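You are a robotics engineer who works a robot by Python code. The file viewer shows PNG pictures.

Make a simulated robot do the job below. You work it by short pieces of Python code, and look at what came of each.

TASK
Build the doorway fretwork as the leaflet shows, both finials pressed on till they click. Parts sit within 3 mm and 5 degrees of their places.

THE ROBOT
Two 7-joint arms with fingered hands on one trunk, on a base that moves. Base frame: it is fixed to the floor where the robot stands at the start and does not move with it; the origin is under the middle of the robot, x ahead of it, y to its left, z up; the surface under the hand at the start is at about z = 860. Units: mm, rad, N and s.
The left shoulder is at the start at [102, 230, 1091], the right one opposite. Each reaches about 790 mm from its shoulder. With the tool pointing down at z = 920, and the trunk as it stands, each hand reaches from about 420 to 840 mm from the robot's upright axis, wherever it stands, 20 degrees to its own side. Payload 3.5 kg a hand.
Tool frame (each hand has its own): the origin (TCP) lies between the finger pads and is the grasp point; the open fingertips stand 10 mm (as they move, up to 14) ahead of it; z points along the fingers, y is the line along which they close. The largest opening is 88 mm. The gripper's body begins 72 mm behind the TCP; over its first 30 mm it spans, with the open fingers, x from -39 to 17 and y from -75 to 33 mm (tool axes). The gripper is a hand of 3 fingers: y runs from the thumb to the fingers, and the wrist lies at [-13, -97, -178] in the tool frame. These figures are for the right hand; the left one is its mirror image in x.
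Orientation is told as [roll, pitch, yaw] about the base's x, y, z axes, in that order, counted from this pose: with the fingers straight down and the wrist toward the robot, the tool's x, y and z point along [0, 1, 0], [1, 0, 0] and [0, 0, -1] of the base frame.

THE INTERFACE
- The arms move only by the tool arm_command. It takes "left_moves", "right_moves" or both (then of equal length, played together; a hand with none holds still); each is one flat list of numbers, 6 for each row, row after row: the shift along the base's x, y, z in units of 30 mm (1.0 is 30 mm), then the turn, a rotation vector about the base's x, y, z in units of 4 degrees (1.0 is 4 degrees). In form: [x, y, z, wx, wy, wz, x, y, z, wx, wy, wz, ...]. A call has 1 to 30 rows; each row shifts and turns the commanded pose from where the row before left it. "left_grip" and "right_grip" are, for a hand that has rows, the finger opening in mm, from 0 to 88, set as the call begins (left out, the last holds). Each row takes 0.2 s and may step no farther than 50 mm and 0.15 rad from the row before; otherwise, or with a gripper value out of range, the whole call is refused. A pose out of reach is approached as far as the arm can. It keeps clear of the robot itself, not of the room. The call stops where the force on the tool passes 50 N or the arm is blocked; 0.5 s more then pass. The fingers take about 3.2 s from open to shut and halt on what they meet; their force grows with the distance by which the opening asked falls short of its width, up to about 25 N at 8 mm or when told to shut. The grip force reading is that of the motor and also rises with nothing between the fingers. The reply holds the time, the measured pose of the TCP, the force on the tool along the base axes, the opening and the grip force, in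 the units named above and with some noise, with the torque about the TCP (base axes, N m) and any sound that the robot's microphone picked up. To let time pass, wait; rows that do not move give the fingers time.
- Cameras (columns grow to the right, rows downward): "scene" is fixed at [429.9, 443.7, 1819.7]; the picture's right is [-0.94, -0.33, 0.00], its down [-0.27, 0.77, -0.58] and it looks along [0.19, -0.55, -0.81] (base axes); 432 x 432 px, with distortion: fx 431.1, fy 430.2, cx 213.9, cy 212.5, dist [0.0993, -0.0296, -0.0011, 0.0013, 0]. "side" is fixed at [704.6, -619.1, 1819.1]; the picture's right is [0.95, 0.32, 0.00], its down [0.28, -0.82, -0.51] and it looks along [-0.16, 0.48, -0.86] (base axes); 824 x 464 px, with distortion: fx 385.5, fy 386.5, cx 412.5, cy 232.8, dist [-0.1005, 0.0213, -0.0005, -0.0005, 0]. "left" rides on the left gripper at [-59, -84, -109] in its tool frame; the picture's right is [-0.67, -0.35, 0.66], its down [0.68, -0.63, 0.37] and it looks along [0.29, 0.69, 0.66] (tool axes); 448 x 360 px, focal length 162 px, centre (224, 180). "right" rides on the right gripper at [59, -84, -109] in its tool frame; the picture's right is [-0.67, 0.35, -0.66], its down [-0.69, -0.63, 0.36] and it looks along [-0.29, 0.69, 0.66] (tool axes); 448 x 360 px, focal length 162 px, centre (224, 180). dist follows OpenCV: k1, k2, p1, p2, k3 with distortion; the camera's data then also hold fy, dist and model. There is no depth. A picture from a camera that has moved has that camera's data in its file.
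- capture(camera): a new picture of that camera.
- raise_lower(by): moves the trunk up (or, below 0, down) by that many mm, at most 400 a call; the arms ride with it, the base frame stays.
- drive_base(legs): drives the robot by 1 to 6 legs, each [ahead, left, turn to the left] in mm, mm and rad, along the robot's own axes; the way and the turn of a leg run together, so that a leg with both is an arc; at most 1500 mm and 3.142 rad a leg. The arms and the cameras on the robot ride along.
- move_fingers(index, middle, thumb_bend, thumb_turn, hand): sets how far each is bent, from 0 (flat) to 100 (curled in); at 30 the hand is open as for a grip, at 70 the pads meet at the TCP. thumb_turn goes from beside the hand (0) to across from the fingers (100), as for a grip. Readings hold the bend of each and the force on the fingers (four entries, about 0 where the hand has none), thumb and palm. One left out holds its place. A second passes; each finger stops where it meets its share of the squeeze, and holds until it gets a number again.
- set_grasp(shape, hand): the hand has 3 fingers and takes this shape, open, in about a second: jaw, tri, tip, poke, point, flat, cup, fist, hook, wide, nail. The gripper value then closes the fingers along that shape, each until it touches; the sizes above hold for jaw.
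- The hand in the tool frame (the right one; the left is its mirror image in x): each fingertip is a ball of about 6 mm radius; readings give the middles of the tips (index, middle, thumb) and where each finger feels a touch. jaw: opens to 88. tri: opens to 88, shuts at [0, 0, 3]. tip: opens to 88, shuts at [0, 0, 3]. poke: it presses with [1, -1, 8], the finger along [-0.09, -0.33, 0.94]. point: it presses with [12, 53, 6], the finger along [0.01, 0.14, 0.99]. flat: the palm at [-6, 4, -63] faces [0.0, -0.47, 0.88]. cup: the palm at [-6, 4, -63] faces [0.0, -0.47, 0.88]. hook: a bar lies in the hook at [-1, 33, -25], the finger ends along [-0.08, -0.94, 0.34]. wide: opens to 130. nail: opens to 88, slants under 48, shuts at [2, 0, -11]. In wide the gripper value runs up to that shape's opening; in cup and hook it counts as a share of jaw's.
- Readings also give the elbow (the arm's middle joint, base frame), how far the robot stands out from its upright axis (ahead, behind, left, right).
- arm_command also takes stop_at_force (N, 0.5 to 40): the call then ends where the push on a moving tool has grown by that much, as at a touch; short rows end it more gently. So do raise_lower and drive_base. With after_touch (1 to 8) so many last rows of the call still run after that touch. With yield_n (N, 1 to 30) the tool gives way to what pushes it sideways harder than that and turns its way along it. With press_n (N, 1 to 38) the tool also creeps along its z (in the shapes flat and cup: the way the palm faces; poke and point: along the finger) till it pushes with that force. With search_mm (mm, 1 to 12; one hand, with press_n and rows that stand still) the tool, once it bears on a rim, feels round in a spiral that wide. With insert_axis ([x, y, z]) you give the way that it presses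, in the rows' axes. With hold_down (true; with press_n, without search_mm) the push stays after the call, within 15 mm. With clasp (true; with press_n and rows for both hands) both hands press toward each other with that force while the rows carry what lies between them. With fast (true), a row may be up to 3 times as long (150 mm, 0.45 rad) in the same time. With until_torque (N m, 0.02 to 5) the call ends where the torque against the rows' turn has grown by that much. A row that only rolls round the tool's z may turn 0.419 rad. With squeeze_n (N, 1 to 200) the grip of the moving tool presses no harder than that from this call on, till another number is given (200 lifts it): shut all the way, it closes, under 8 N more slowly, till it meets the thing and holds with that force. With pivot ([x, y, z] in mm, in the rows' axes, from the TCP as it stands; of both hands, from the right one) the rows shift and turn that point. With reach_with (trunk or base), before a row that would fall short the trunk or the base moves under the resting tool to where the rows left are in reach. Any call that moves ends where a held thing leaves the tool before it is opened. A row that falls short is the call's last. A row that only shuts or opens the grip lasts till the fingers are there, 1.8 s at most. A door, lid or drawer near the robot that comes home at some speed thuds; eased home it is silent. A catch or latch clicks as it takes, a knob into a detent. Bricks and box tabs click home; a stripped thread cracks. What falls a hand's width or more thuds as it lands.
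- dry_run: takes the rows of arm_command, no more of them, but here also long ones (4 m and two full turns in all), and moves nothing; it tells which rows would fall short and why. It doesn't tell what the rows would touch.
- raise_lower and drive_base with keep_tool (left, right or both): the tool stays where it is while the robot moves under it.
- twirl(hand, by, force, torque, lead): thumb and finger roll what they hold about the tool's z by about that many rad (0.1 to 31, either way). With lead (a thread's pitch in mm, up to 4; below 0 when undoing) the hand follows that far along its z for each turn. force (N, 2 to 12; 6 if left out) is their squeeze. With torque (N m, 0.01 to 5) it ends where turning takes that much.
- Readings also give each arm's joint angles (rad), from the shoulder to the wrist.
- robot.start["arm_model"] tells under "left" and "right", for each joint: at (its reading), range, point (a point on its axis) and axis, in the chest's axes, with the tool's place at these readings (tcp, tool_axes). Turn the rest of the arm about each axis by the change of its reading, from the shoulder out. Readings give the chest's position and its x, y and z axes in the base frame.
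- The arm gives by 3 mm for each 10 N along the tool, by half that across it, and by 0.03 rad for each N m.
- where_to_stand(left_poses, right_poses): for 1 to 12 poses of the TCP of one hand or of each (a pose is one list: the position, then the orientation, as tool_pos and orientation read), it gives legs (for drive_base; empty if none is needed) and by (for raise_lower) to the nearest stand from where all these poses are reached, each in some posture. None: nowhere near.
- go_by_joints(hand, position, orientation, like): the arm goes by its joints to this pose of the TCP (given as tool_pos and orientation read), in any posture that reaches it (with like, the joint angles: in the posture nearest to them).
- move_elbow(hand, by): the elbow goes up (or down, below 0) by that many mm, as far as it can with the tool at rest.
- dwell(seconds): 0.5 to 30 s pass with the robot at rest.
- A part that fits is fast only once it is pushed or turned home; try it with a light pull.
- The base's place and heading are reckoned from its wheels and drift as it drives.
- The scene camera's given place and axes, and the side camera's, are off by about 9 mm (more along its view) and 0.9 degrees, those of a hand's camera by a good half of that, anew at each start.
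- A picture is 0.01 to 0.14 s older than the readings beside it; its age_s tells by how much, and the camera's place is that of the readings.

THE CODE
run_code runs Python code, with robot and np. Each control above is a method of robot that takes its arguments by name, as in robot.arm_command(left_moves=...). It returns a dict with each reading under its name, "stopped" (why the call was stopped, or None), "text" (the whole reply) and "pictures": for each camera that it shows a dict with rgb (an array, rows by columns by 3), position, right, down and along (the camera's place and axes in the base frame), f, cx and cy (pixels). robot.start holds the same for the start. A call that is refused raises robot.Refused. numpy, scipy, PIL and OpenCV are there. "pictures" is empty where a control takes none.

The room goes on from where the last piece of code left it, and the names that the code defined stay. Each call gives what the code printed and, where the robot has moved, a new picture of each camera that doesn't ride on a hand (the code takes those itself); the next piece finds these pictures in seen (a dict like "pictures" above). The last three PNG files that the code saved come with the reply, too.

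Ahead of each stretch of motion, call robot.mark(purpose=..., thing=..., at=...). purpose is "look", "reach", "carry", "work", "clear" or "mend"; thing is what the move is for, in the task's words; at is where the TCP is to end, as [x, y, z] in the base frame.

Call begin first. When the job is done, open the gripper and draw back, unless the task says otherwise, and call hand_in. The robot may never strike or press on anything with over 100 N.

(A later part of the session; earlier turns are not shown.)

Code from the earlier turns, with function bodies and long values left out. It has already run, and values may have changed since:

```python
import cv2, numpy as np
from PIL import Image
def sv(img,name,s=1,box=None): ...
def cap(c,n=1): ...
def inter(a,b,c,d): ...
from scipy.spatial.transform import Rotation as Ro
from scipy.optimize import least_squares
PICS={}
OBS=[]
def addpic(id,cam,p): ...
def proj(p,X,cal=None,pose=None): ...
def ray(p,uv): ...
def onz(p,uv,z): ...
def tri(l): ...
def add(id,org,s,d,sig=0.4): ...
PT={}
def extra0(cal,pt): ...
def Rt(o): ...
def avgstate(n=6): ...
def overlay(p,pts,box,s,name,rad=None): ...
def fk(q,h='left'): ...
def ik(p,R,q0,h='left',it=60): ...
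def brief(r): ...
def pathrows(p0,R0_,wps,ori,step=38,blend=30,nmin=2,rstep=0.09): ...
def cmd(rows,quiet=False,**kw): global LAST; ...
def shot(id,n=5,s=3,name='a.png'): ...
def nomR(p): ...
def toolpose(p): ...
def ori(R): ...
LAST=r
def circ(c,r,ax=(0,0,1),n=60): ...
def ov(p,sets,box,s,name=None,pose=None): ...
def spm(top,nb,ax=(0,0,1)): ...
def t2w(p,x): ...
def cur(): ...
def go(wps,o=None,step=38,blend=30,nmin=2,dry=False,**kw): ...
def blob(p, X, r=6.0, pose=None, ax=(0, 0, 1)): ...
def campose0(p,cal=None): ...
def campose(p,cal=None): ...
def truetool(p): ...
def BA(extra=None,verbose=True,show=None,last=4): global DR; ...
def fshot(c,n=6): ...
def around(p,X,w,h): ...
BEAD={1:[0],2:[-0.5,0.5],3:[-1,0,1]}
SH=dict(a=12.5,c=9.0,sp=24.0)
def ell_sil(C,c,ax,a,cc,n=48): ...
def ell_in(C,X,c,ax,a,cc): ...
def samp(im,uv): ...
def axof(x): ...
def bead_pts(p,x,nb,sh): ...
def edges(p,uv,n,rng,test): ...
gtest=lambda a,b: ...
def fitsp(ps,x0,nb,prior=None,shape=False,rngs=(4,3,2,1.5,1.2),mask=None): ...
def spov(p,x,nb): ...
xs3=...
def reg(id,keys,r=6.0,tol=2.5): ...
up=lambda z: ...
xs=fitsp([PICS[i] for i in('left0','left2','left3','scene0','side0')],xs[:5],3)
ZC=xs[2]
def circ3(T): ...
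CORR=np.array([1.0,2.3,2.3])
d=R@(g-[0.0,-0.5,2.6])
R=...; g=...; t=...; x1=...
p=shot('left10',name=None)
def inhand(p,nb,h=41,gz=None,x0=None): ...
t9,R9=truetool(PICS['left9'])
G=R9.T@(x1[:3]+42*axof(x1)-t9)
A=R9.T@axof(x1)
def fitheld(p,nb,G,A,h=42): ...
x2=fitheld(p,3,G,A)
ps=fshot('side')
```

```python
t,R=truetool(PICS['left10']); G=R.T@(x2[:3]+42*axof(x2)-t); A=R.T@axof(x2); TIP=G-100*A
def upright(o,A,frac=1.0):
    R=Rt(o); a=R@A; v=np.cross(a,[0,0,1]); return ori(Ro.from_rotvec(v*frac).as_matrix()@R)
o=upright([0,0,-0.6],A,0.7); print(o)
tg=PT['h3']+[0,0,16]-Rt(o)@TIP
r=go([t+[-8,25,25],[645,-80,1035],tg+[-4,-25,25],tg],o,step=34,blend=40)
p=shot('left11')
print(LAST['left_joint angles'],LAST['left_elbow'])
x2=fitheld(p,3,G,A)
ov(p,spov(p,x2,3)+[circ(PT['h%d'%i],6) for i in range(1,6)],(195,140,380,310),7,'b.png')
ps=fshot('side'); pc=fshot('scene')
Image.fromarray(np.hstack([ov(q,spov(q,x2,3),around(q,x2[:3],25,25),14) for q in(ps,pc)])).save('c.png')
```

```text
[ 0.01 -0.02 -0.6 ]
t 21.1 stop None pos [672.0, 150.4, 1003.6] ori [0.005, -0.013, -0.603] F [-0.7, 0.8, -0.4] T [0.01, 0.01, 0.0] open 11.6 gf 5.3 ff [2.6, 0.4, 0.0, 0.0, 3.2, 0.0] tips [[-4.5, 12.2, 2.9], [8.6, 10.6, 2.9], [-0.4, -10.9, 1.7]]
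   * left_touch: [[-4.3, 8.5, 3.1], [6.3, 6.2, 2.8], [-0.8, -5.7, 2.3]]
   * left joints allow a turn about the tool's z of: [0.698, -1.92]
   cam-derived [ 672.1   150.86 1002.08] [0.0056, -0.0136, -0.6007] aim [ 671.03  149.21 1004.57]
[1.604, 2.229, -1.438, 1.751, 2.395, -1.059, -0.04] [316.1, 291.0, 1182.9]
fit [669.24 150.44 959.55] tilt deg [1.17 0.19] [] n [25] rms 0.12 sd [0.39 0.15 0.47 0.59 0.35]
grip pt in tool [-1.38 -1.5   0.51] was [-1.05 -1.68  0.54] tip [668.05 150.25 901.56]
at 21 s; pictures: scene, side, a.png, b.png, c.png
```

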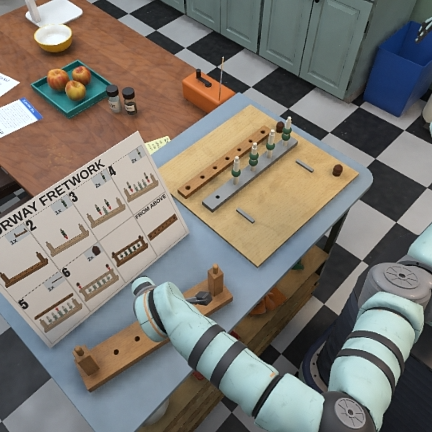

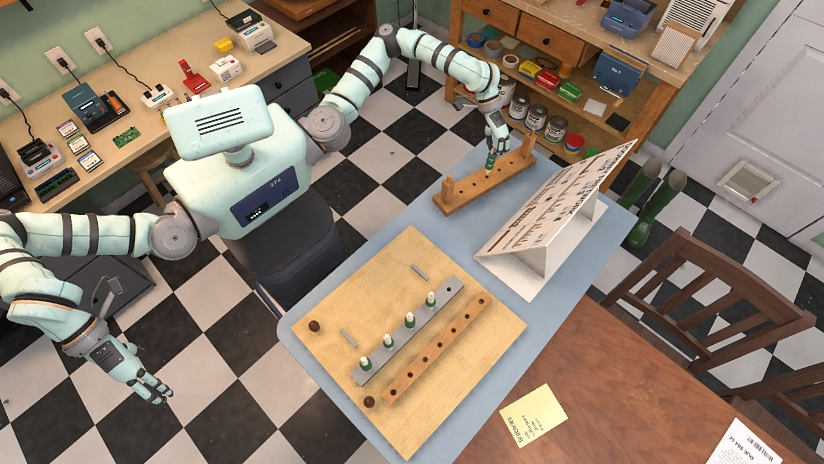

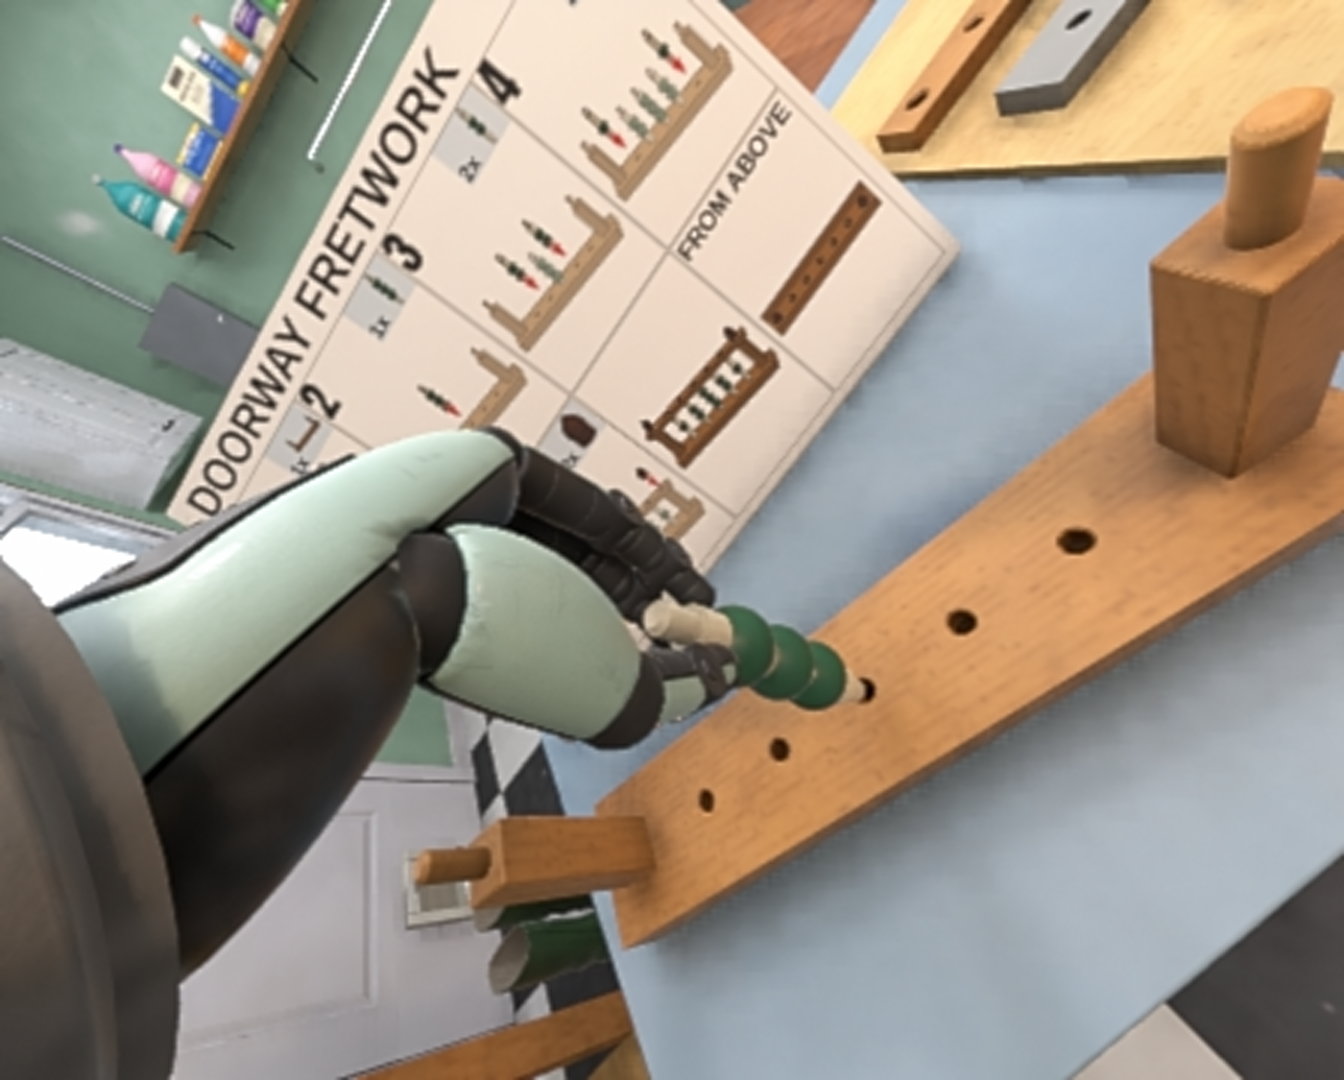

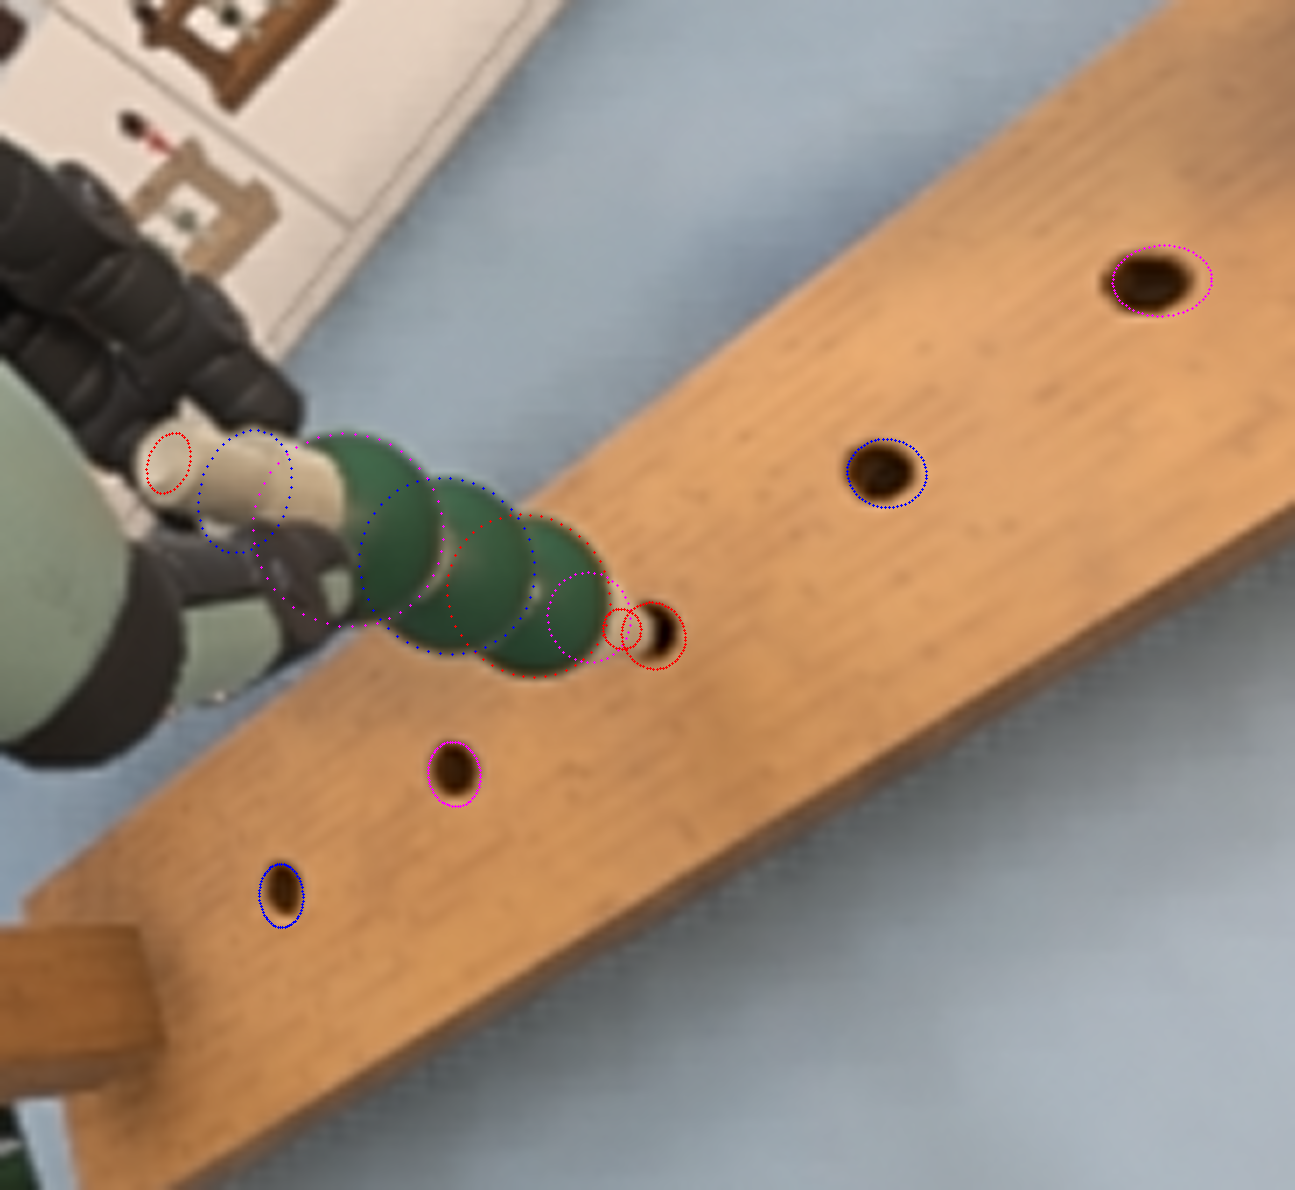

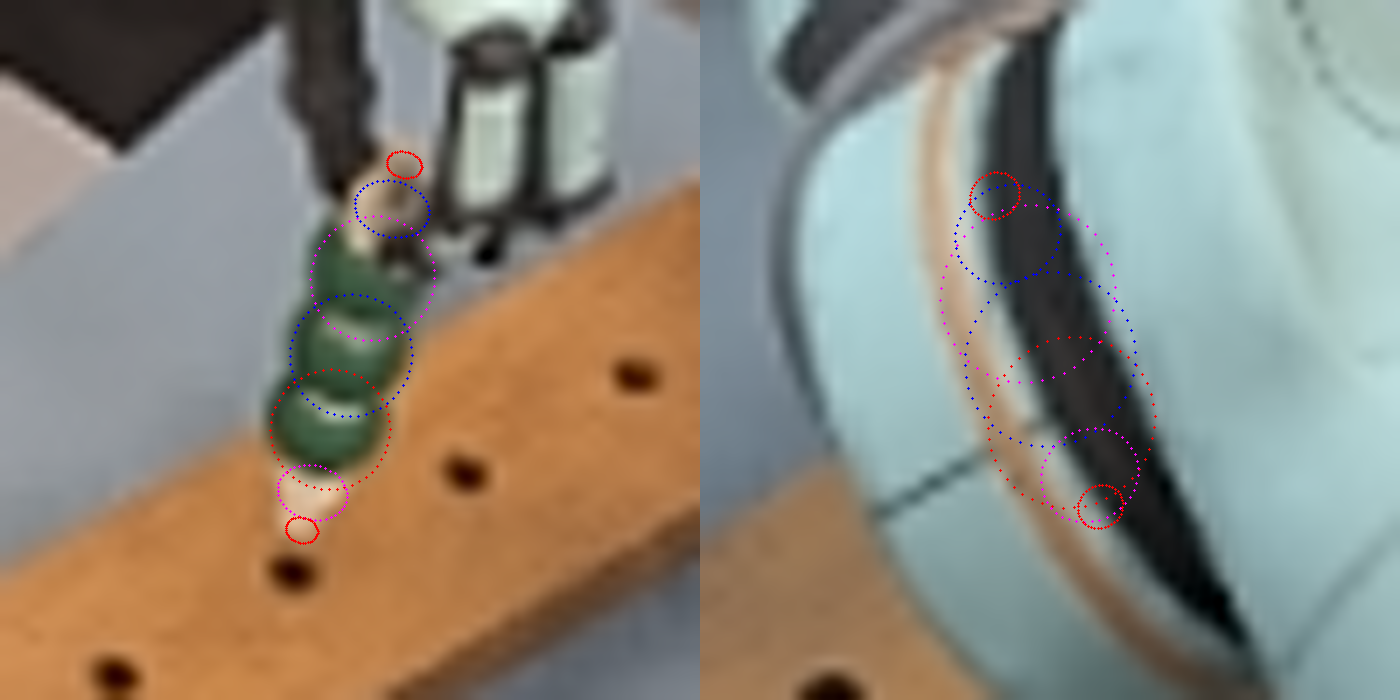

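```python
for j,q in enumerate(OBS):
    if q[0] in('scene0','side0') and q[1][0]=='h':
        b=blob(PICS[q[0]],PT[q[1]]); print(q[0],q[1],b-q[2]); OBS[j]=(q[0],q[1],b,0.15)
reg('left11',['h1','h2','h4','h5','t0','t1'],r=5.5,tol=4)
add('left11',(0,0),3,dict(pL=(424,866),pR=(1281,115)),1.0)
def extra1(cal,pt):
    r=list(extra0(cal,pt))
    for i in(2,3,4): r+=list((pt['h%d'%i]-(pt['h1']+(pt['h5']-pt['h1'])*(i-1)/4))[:2]/0.05)
    for i,f in zip((1,2,3,4,5),(55,105,155,205,255)): r+=list((pt['t%d'%i]-(pt['t0']+(pt['t6']-pt['t0'])*f/310))[:2]/0.15)
    r.append((np.linalg.norm(pt['h5']-pt['h1'])-200)/0.3); r.append((np.linalg.norm(pt['t5']-pt['t1'])-200)/0.3)
    return np.array(r)
BA(extra1,show='hpt')
p=PICS['left11']
def fitheld(p,nb,G,A,others=(),h=42,sg=0.8):
    t,R=truetool(p); gw=t+R@G; a=R@A
    x=fitsp([p,*others],np.r_[gw-h*a,a[:2]/a[2]],nb,prior=lambda x:np.r_[(x[:3]+h*axof(x)-gw)/sg,(x[3:5]-a[:2]/a[2])/0.03],rngs=(2.5,2,1.5,1.2))
    print('grip pt in tool',R.T@(x[:3]+h*axof(x)-t),'was',G,'tip',x[:3]-58*axof(x),'top',x[:3]+58*axof(x))
    return x
x2=fitheld(p,3,G,A); x2=fitheld(p,3,G,A,[ps]); print('err',PT['h3']-(x2[:3]-58*axof(x2)))
def spov(p,x,nb):
    ax=axof(x); c=x[:3]; C,R=campose(p)
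    return [ell_sil(C,c+ax*SH['sp']*k,ax,SH['a'],SH['c']) for k in BEAD[nb]]+[circ(c+ax*h,r,ax,30) for h,r in[(58,3.2),(56,4.8),(45,7),(-45,7),(-56,4.8)]]
ov(p,spov(p,x2,3)+[circ(PT['h%d'%i],5.2,n=30) for i in range(1,6)],(205,185,330,260),11,'a.png')
ov(ps,spov(ps,x2,3)+[circ(PT['h%d'%i],5.2,n=30) for i in range(1,6)],around(ps,x2[:3]-[0,0,20],22,22),20,'b.png')
```

```text
scene0 h1 [0.05 0.09]
scene0 h2 [0.17 0.14]
scene0 h3 [0.14 0.22]
scene0 h4 [0.01 0.07]
scene0 h5 [-0.03  0.05]
side0 h1 [ 0.15 -0.02]
side0 h2 [0.06 0.07]
side0 h3 [0.09 0.13]
side0 h4 [0.14 0.23]
side0 h5 [0.15 0.14]
drift [-0.15  1.24] -0.0009
left [-2.2  0.   7. ] [-0.49 -0.05  0.36] sd [0.6 0.6 2.1]
h1 [729.3 228.7 886.9] [2.  0.8 1.6]
h2 [699.2 188.7 886.9] [2.  0.8 1.6]
h3 [669.3 148.7 886.8] [1.9 0.8 1.6]
h4 [639.3 108.7 886.8] [1.9 0.8 1.6]
h5 [609.3  68.7 886.9] [1.9 0.8 1.6]
pL [ 762.6  272.6 1003.3] [2.2 1.1 1.6]
pR [ 576.2   24.6 1003.3] [1.8 0.9 1.6]
t0 [ 750.2 -243.   885.5] [1.8 0.7 1.6]
t1 [ 726.  -292.5  885.5] [1.7 0.6 1.5]
t2 [ 704.  -337.4  885.5] [1.7 0.7 1.6]
t3 [ 681.9 -382.2  885.5] [1.7 0.7 1.5]
t4 [ 660.  -427.2  885.6] [1.7 0.7 1.5]
t5 [ 637.9 -472.1  885.5] [1.8 0.7 1.6]
t6 [ 613.7 -521.5  885.5] [1.8 0.8 1.6]
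left8 rms 0.1 [] [ 0.48 -0.41 -0.29 -0.22 -0.53  0.18]
left9 rms 0.08 [] [ 0.5  -0.37 -0.13 -0.21 -0.74 -0.01]
left10 rms 0.12 [] [ 0.17  0.31  0.08  0.63 -0.44  0.6 ]
left11 rms 0.19 [] [-0.63  0.25  1.19 -1.04 -0.49 -0.97]
fit [668.58 150.4  960.82] tilt deg [1.26 0.2 ] [] n [26] rms 0.09 sd [0.47 0.15 0.7  0.66 0.36]
grip pt in tool [-1.45 -1.47  0.48] was [-1.05 -1.68  0.54] tip [667.3  150.2  902.83] top [ 669.86  150.6  1018.8 ]
fit [668.04 150.54 961.8 ] tilt deg [1.5  0.05] [] n [25, 61] rms 0.17 sd [0.24 0.14 0.48 0.53 0.36]
grip pt in tool [-1.63 -1.77 -0.5 ] was [-1.05 -1.68  0.54] tip [666.53 150.49 903.82] top [ 669.56  150.58 1019.78]
err [  2.72  -1.77 -16.99]
at 21 s; pictures: a.png, b.png
```

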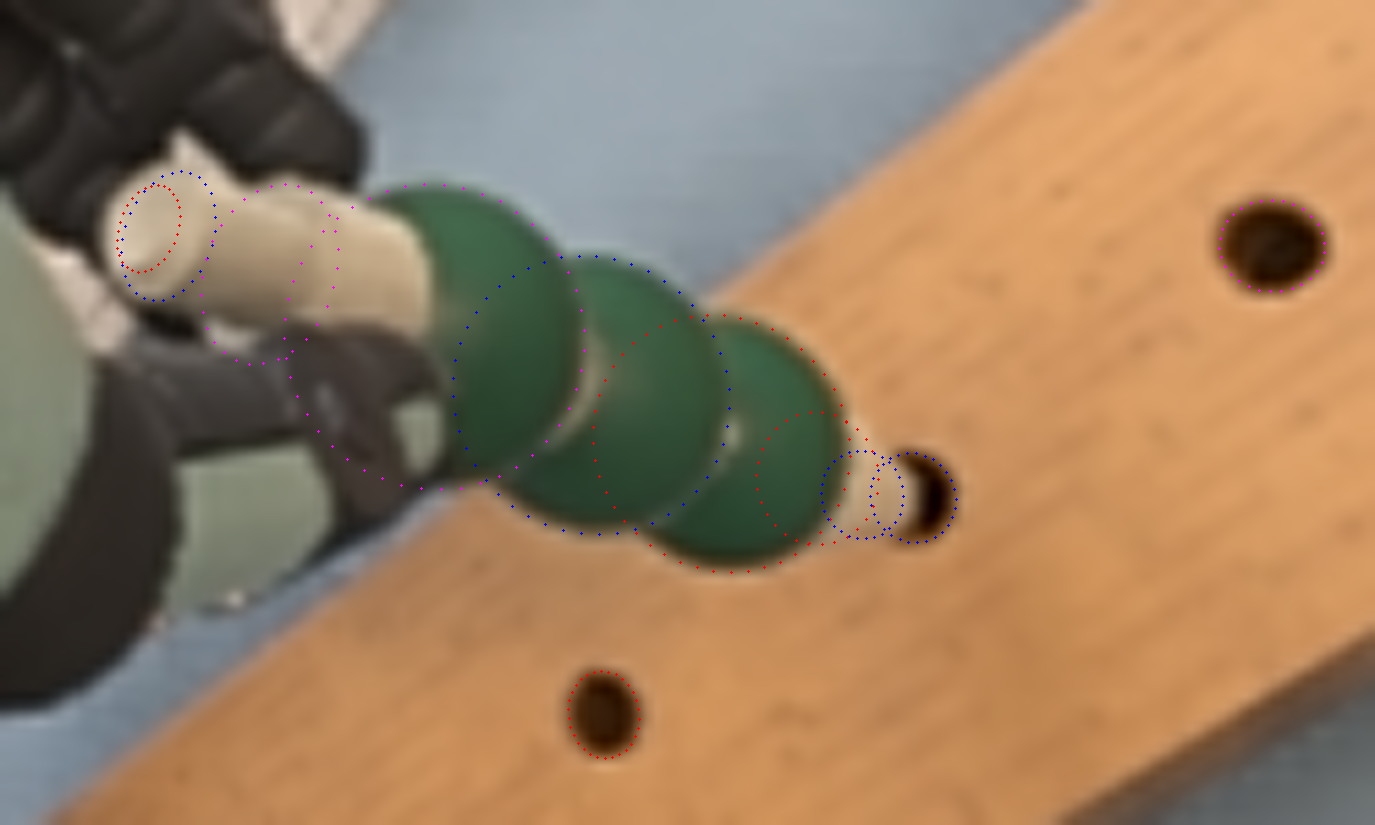

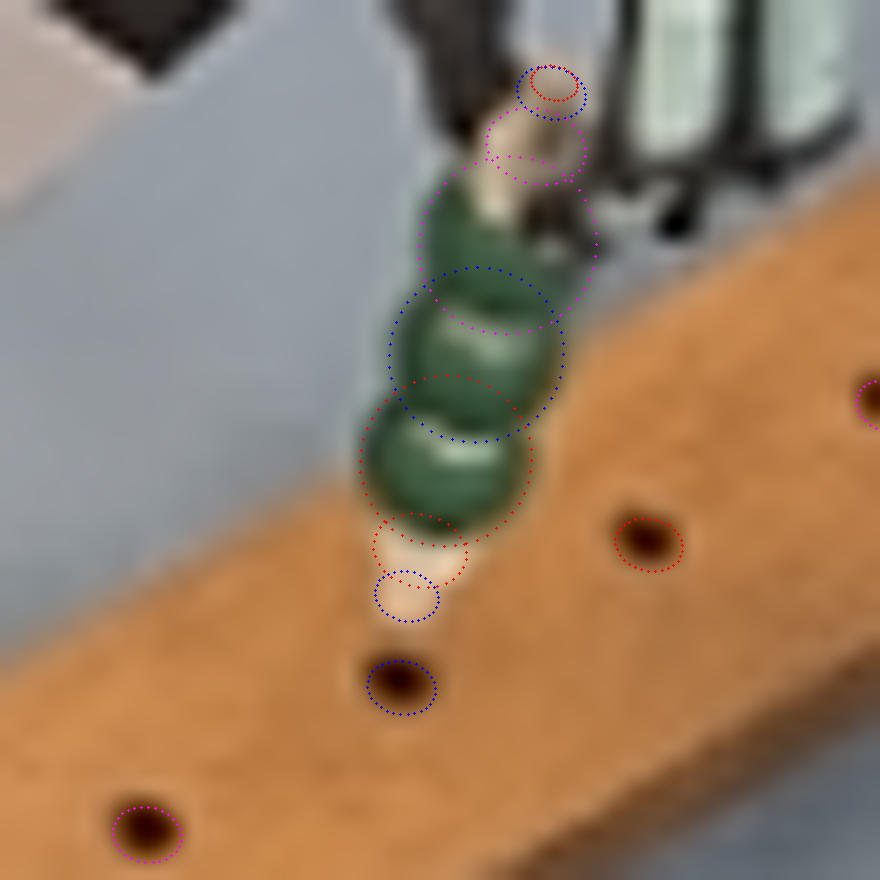

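```python
def local(p,keys,r=5.3):
    e=[]
    for k in keys:
        b=blob(p,PT[k],r)
        if b is not None and np.linalg.norm(b-proj(p,PT[k]))<1.0: e.append(b-proj(p,PT[k]))
    if e:
        m=np.mean(e,0); print('local shift',m,len(e),np.std(e,0)); p['cx']+=m[0]; p['cy']+=m[1]
    return p
ps=local(fshot('side',8),['h1','h2','h3','h4','h5'])
x2=fitheld(p,3,G,A,[ps]); print('err',PT['h3']-(x2[:3]-59*axof(x2)))
def align(p,x,hole,above,frac=1.0,n=2,**kw):
    t,R=truetool(p); a=axof(x); tip=x[:3]-59*a
    rv=np.cross(a,[0,0,1])*frac
    d=hole+[0,0,above]-Ro.from_rotvec(rv).as_matrix()@(tip-t)-t
    print('shift',d,'turn deg',np.degrees(rv))
    return cmd([np.r_[d/30,rv/np.radians(4)]/n]*n,**kw)
r=align(p,x2,PT['h3'],4,0.8)
p=shot('left12',name=None); reg('left12',['h1','h2','h4','h5','t0','t1'],r=5.3,tol=4); BA(extra1,verbose=False)
ps=local(fshot('side',8),['h1','h2','h4','h5'])
x2=fitheld(p,3,G,A,[ps]); print('err',PT['h3']-(x2[:3]-59*axof(x2)))
HC=lambda:[circ(PT['h%d'%i],5.2,n=30) for i in range(1,6)]
ov(p,spov(p,x2,3)+HC(),(205,185,330,260),11,'a.png')
ov(ps,spov(ps,x2,3)+HC(),around(ps,x2[:3]-[0,0,20],22,22),20,'b.png')
```

```text
local shift [ 0.04 -0.02] 5 [0.07 0.04]
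fit [668.59 150.44 961.09] tilt deg [1.45 0.16] [] n [26, 60] rms 0.12 sd [0.23 0.14 0.46 0.53 0.36]
grip pt in tool [-1.35 -1.34  0.21] was [-1.05 -1.68  0.54] tip [667.12 150.27 903.11] top [ 670.06  150.6  1019.08]
err [  2.15  -1.55 -15.29]
shift [  0.1   -1.78 -11.22] turn deg [ 0.13 -1.16  0.  ]
t 22.7 stop None pos [671.5, 149.0, 991.3] ori [0.019, -0.029, -0.602] F [-0.2, -0.1, -1.1] T [0.01, 0.01, -0.01] open 11.6 gf 4.7 ff [2.6, 0.5, 0.0, 0.1, 3.0, 0.0] tips [[-4.5, 12.2, 2.9], [8.6, 10.6, 2.9], [-0.4, -10.9, 1.7]]
   * left_touch: [[-3.6, 7.6, 3.1], [5.6, 6.5, 3.0], [0.2, -5.8, 2.0]]
   * left joints allow a turn about the tool's z of: [0.698, -1.92]
local shift [ 0.04 -0.  ] 4 [0.09 0.02]
fit [669.12 148.44 949.53] tilt deg [0.11 0.1 ] [] n [24, 52] rms 0.11 sd [0.26 0.14 0.47 0.57 0.37]
grip pt in tool [-1.5  -1.46  0.21] was [-1.05 -1.68  0.54] tip [669.01 148.34 891.53] top [ 669.23  148.54 1007.53]
err [ 0.33  0.53 -4.29]
at 23 s; pictures: scene, side, a.png, b.png
```

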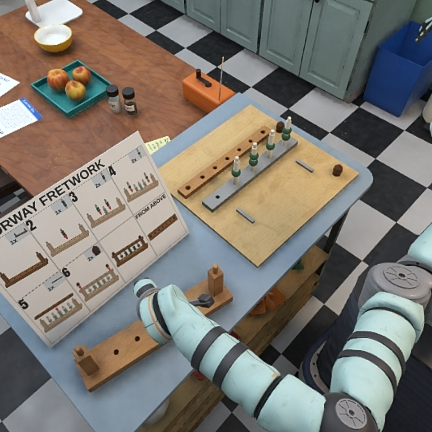

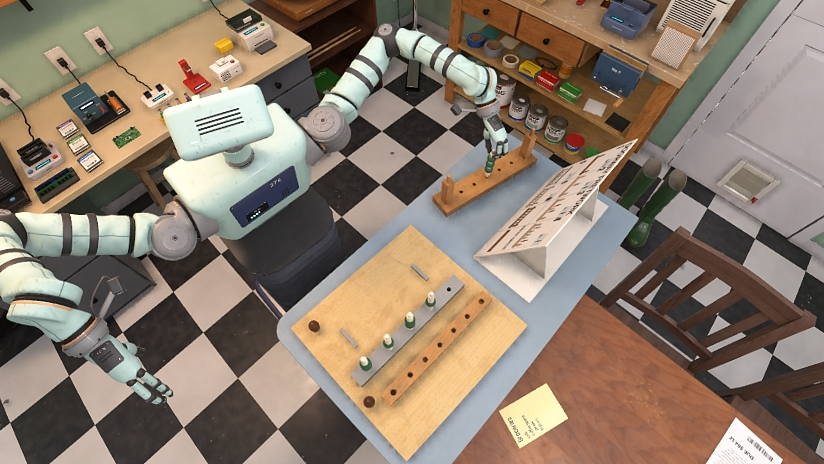

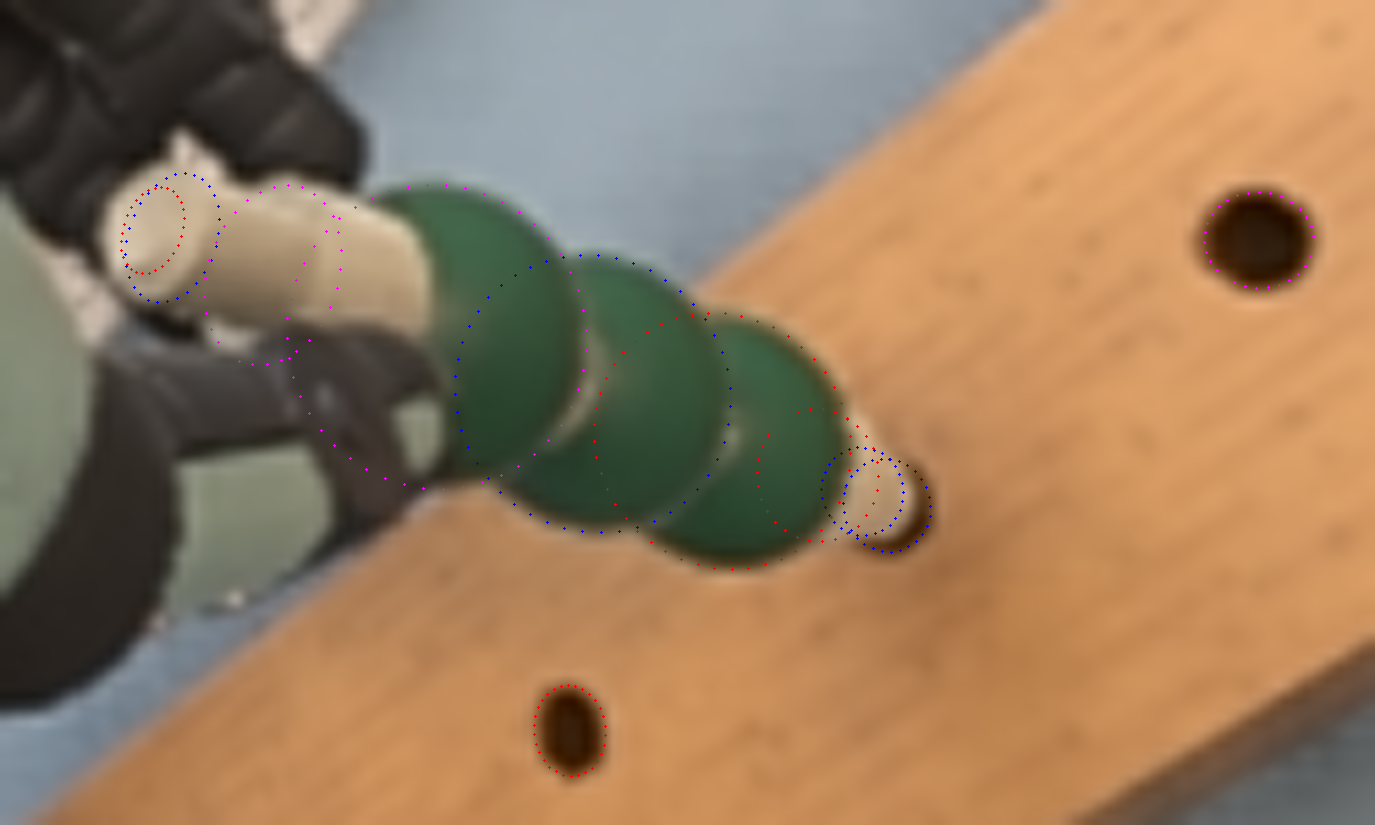

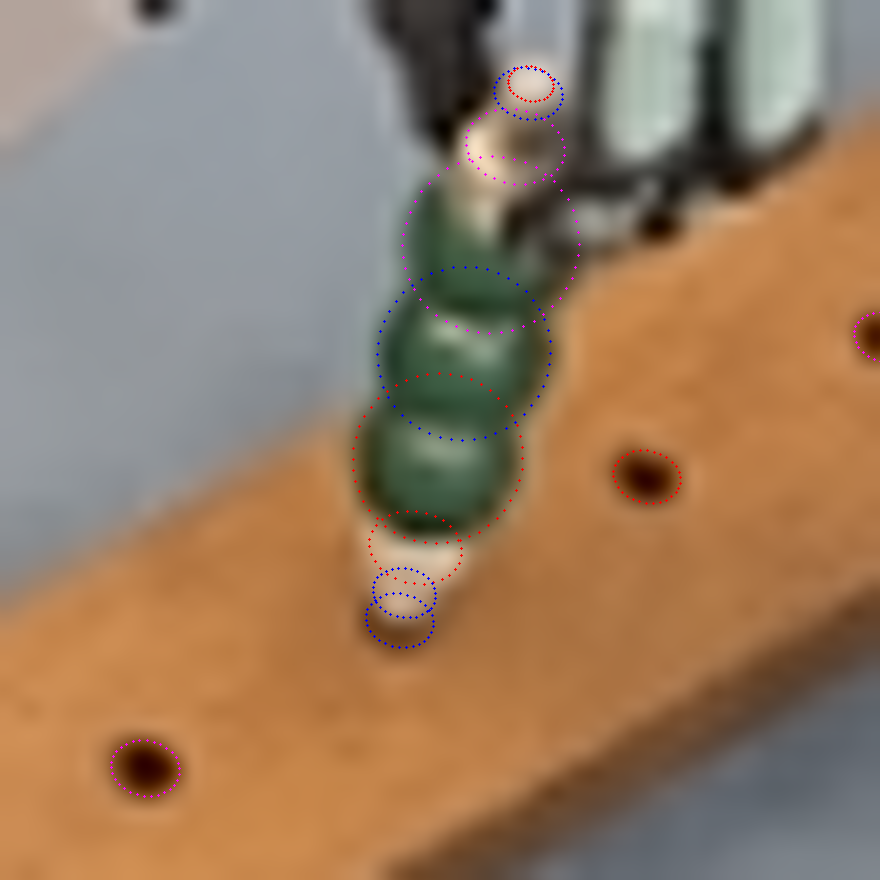

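```python
e=PT['h3']-(x2[:3]-59*axof(x2))
rows=[[e[0]/30,e[1]/30,-2.5/30,0,0,0]]+[[0,0,-2.4/30,0,0,0]]*7
r=cmd(rows,stop_at_force=3)
p=shot('left13',name=None); reg('left13',['h1','h2','h4','h5','t0','t1'],r=5.3,tol=4); BA(extra1,verbose=False)
ps=local(fshot('side',8),['h1','h2','h4','h5'])
x2=fitheld(p,3,G,A,[ps],sg=1.5); print('shoulder over base',(x2[:3]-45*axof(x2))-PT['h3'])
ov(p,spov(p,x2,3)+HC(),(205,185,330,260),11,'a.png')
ov(ps,[],around(ps,x2[:3]-[0,0,20],22,22),20,'b.png')
```

```text
t 24.3 stop stopped in row 6 (left hand): the force on the tool changed by as much as was asked; the commanded pose now lies on the row's line, as far along as the tool got pos [671.2, 149.2, 983.7] ori [0.019, -0.027, -0.603] F [0.3, 0.5, 0.3] T [0.01, -0.01, 0.0] open 10.3 gf 4.2 ff [2.2, 1.3, 0.0, 0.0, 3.3, 0.0] tips [[-5.0, 11.1, 3.0], [8.6, 10.6, 2.9], [-0.4, -10.9, 1.7]]
   * left_touch: [[-4.1, 6.9, 3.1], [5.6, 7.6, 7.7], [-1.3, -7.7, 3.0]]
   * left joints allow a turn about the tool's z of: [0.698, -1.92]
   * stopped in row 6 (left hand): the force on the tool changed by as much as was asked; the commanded pose now lies on the row's line, as far along as the tool got
local shift [0.04 0.  ] 4 [0.09 0.02]
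fit [668.48 148.69 945.3 ] tilt deg [1.25 0.07] [] n [25, 50] rms 0.22 sd [0.29 0.14 0.56 0.71 0.39]
grip pt in tool [-1.12 -1.27 -3.14] was [-1.05 -1.68  0.54] tip [667.21 148.62 887.31] top [ 669.74  148.76 1003.29]
shoulder over base [-1.8  -0.06 13.75]
at 24 s; pictures: scene, side, a.png, b.png
```

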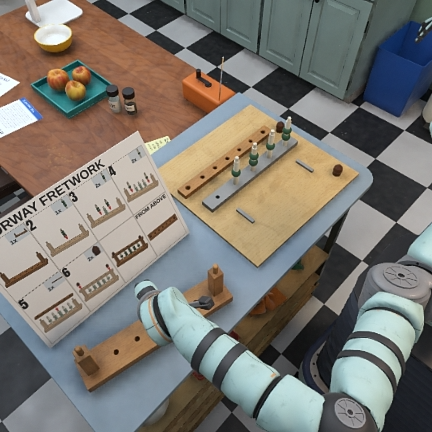

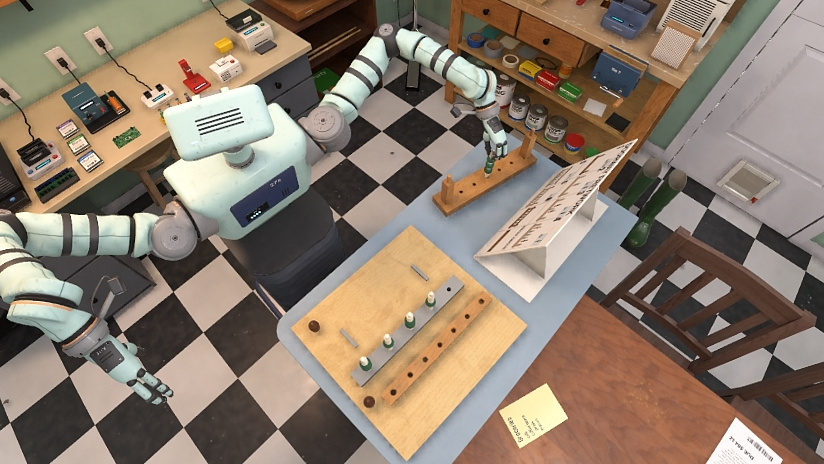

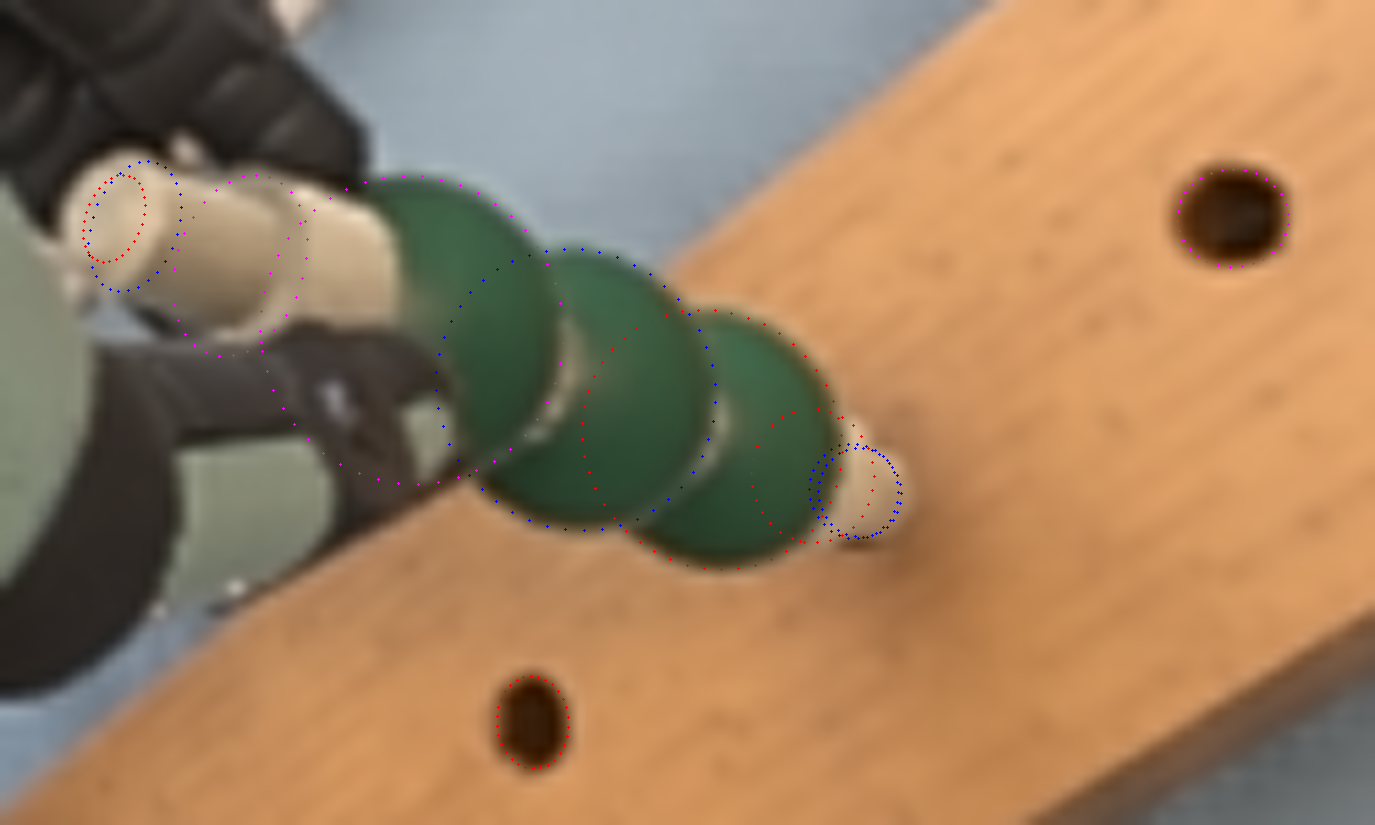

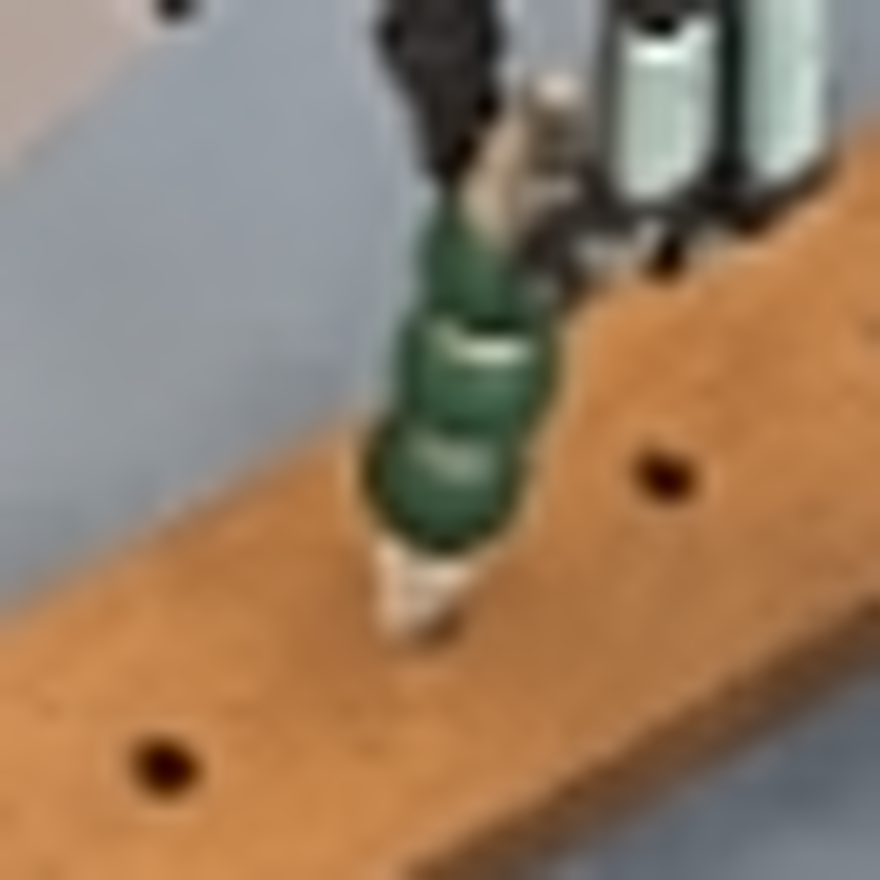

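```python
p3=PICS['left3']
x3=fitsp([PICS[i] for i in('left1','left2','left3','left5','scene0','side0')],xs3[:5],2)
a=axof(x3)
ov(p3,[circ(x3[:3]+a*h,r,a,40) for h,r in[(58,5),(45,5),(45,7.5)]],(355,25,410,90),14,'a.png')
p11=PICS['left11']
Image.fromarray(np.hstack([ov(p11,[circ(PT['h5'],5.25,n=24)],around(p11,PT['h5'],12,12),24),ov(p11,[],around(p11,PT['h5'],12,12),24)])).save('b.png')
sv(p11['rgb'],'c.png',12,(375,20,448,110))
def fitcirc(p,c,r,ax=(0,0,1),ch=0,sign=1,sel=None,rng=1.5):
    x=np.r_[0,0,r]; c=np.array(c,float)
    f=lambda x: proj(p,circ(c+[x[0],x[1],0],x[2],ax,48))
    for it in range(3):
        uv=f(x); tg=np.roll(uv,-1,0)-np.roll(uv,1,0); n=np.c_[tg[:,1],-tg[:,0]]; n/=np.linalg.norm(n,axis=1)[:,None]; n*=np.sign(((uv-uv.mean(0))*n).sum(1))[:,None]
        s=np.arange(-rng,rng+.01,0.05); Q=uv[:,None]+n[:,None]*s[None,:,None]; g=sign*np.gradient(samp(p['rgb'][...,ch],Q),axis=1)
        k=g.argmax(1); E=Q[np.arange(48),k]; ok=(np.abs(s[k])<rng-0.1)
        if sel: ok&=sel(n)
        so=least_squares(lambda x:((f(x)-E)*n).sum(1)[ok],x,loss='soft_l1',f_scale=0.2); x=so.x
    return x,ok.sum(),np.sqrt(np.mean(so.fun**2))
for i in('left11','left12','left13'):
    for k in('h2','h4','h5'): print(i,k,fitcirc(PICS[i],PT[k],5.3))
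print('pin top',fitcirc(p3,x3[:3]+a*58,5,ch=2,sign=-1,rng=2))
print('pin top',fitcirc(PICS['left2'],x3[:3]+a*58,5,ch=2,sign=-1,rng=2))
print('shoulder',fitcirc(p3,x3[:3]+a*45,7.3,ch=2,sign=-1,rng=2,sel=lambda n:n[:,1]>-0.3))
```

```text
fit [ 600.51 -364.21  931.78] tilt deg [ 0.01 -0.4 ] [] n [27, 41, 35, 29, 42, 24] rms 0.16 sd [0.08 0.23 0.34 0.32 0.63]
left11 h2 (array([-0.02, -0.02,  5.05]), np.int64(48), np.float64(0.08453697218588486))
left11 h4 (array([-0.02,  0.11,  5.18]), np.int64(48), np.float64(0.21763634111322627))
left11 h5 (array([0.18, 0.19, 5.18]), np.int64(48), np.float64(0.414802861740568))
left12 h2 (array([-0.23,  0.05,  4.89]), np.int64(48), np.float64(0.09600066489398638))
left12 h4 (array([0.17, 0.06, 5.34]), np.int64(48), np.float64(0.18090243336545161))
left12 h5 (array([0.12, 0.31, 5.02]), np.int64(48), np.float64(0.3329807032784862))
left13 h2 (array([-0.1 ,  0.1 ,  5.21]), np.int64(48), np.float64(0.16934474104595973))
left13 h4 (array([ 0.2 , -0.19,  5.29]), np.int64(48), np.float64(0.2485663746978613))
left13 h5 (array([0.09, 0.26, 5.05]), np.int64(48), np.float64(0.30476128207367453))
pin top (array([-0.13,  1.33,  5.08]), np.int64(47), np.float64(0.44792655855396457))
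pin top (array([-0.07,  1.19,  5.07]), np.int64(48), np.float64(0.1480734065053617))
shoulder (array([-0.06,  0.64,  7.52]), np.int64(24), np.float64(0.26029231431688743))
at 24 s; pictures: a.png, b.png, c.png
```

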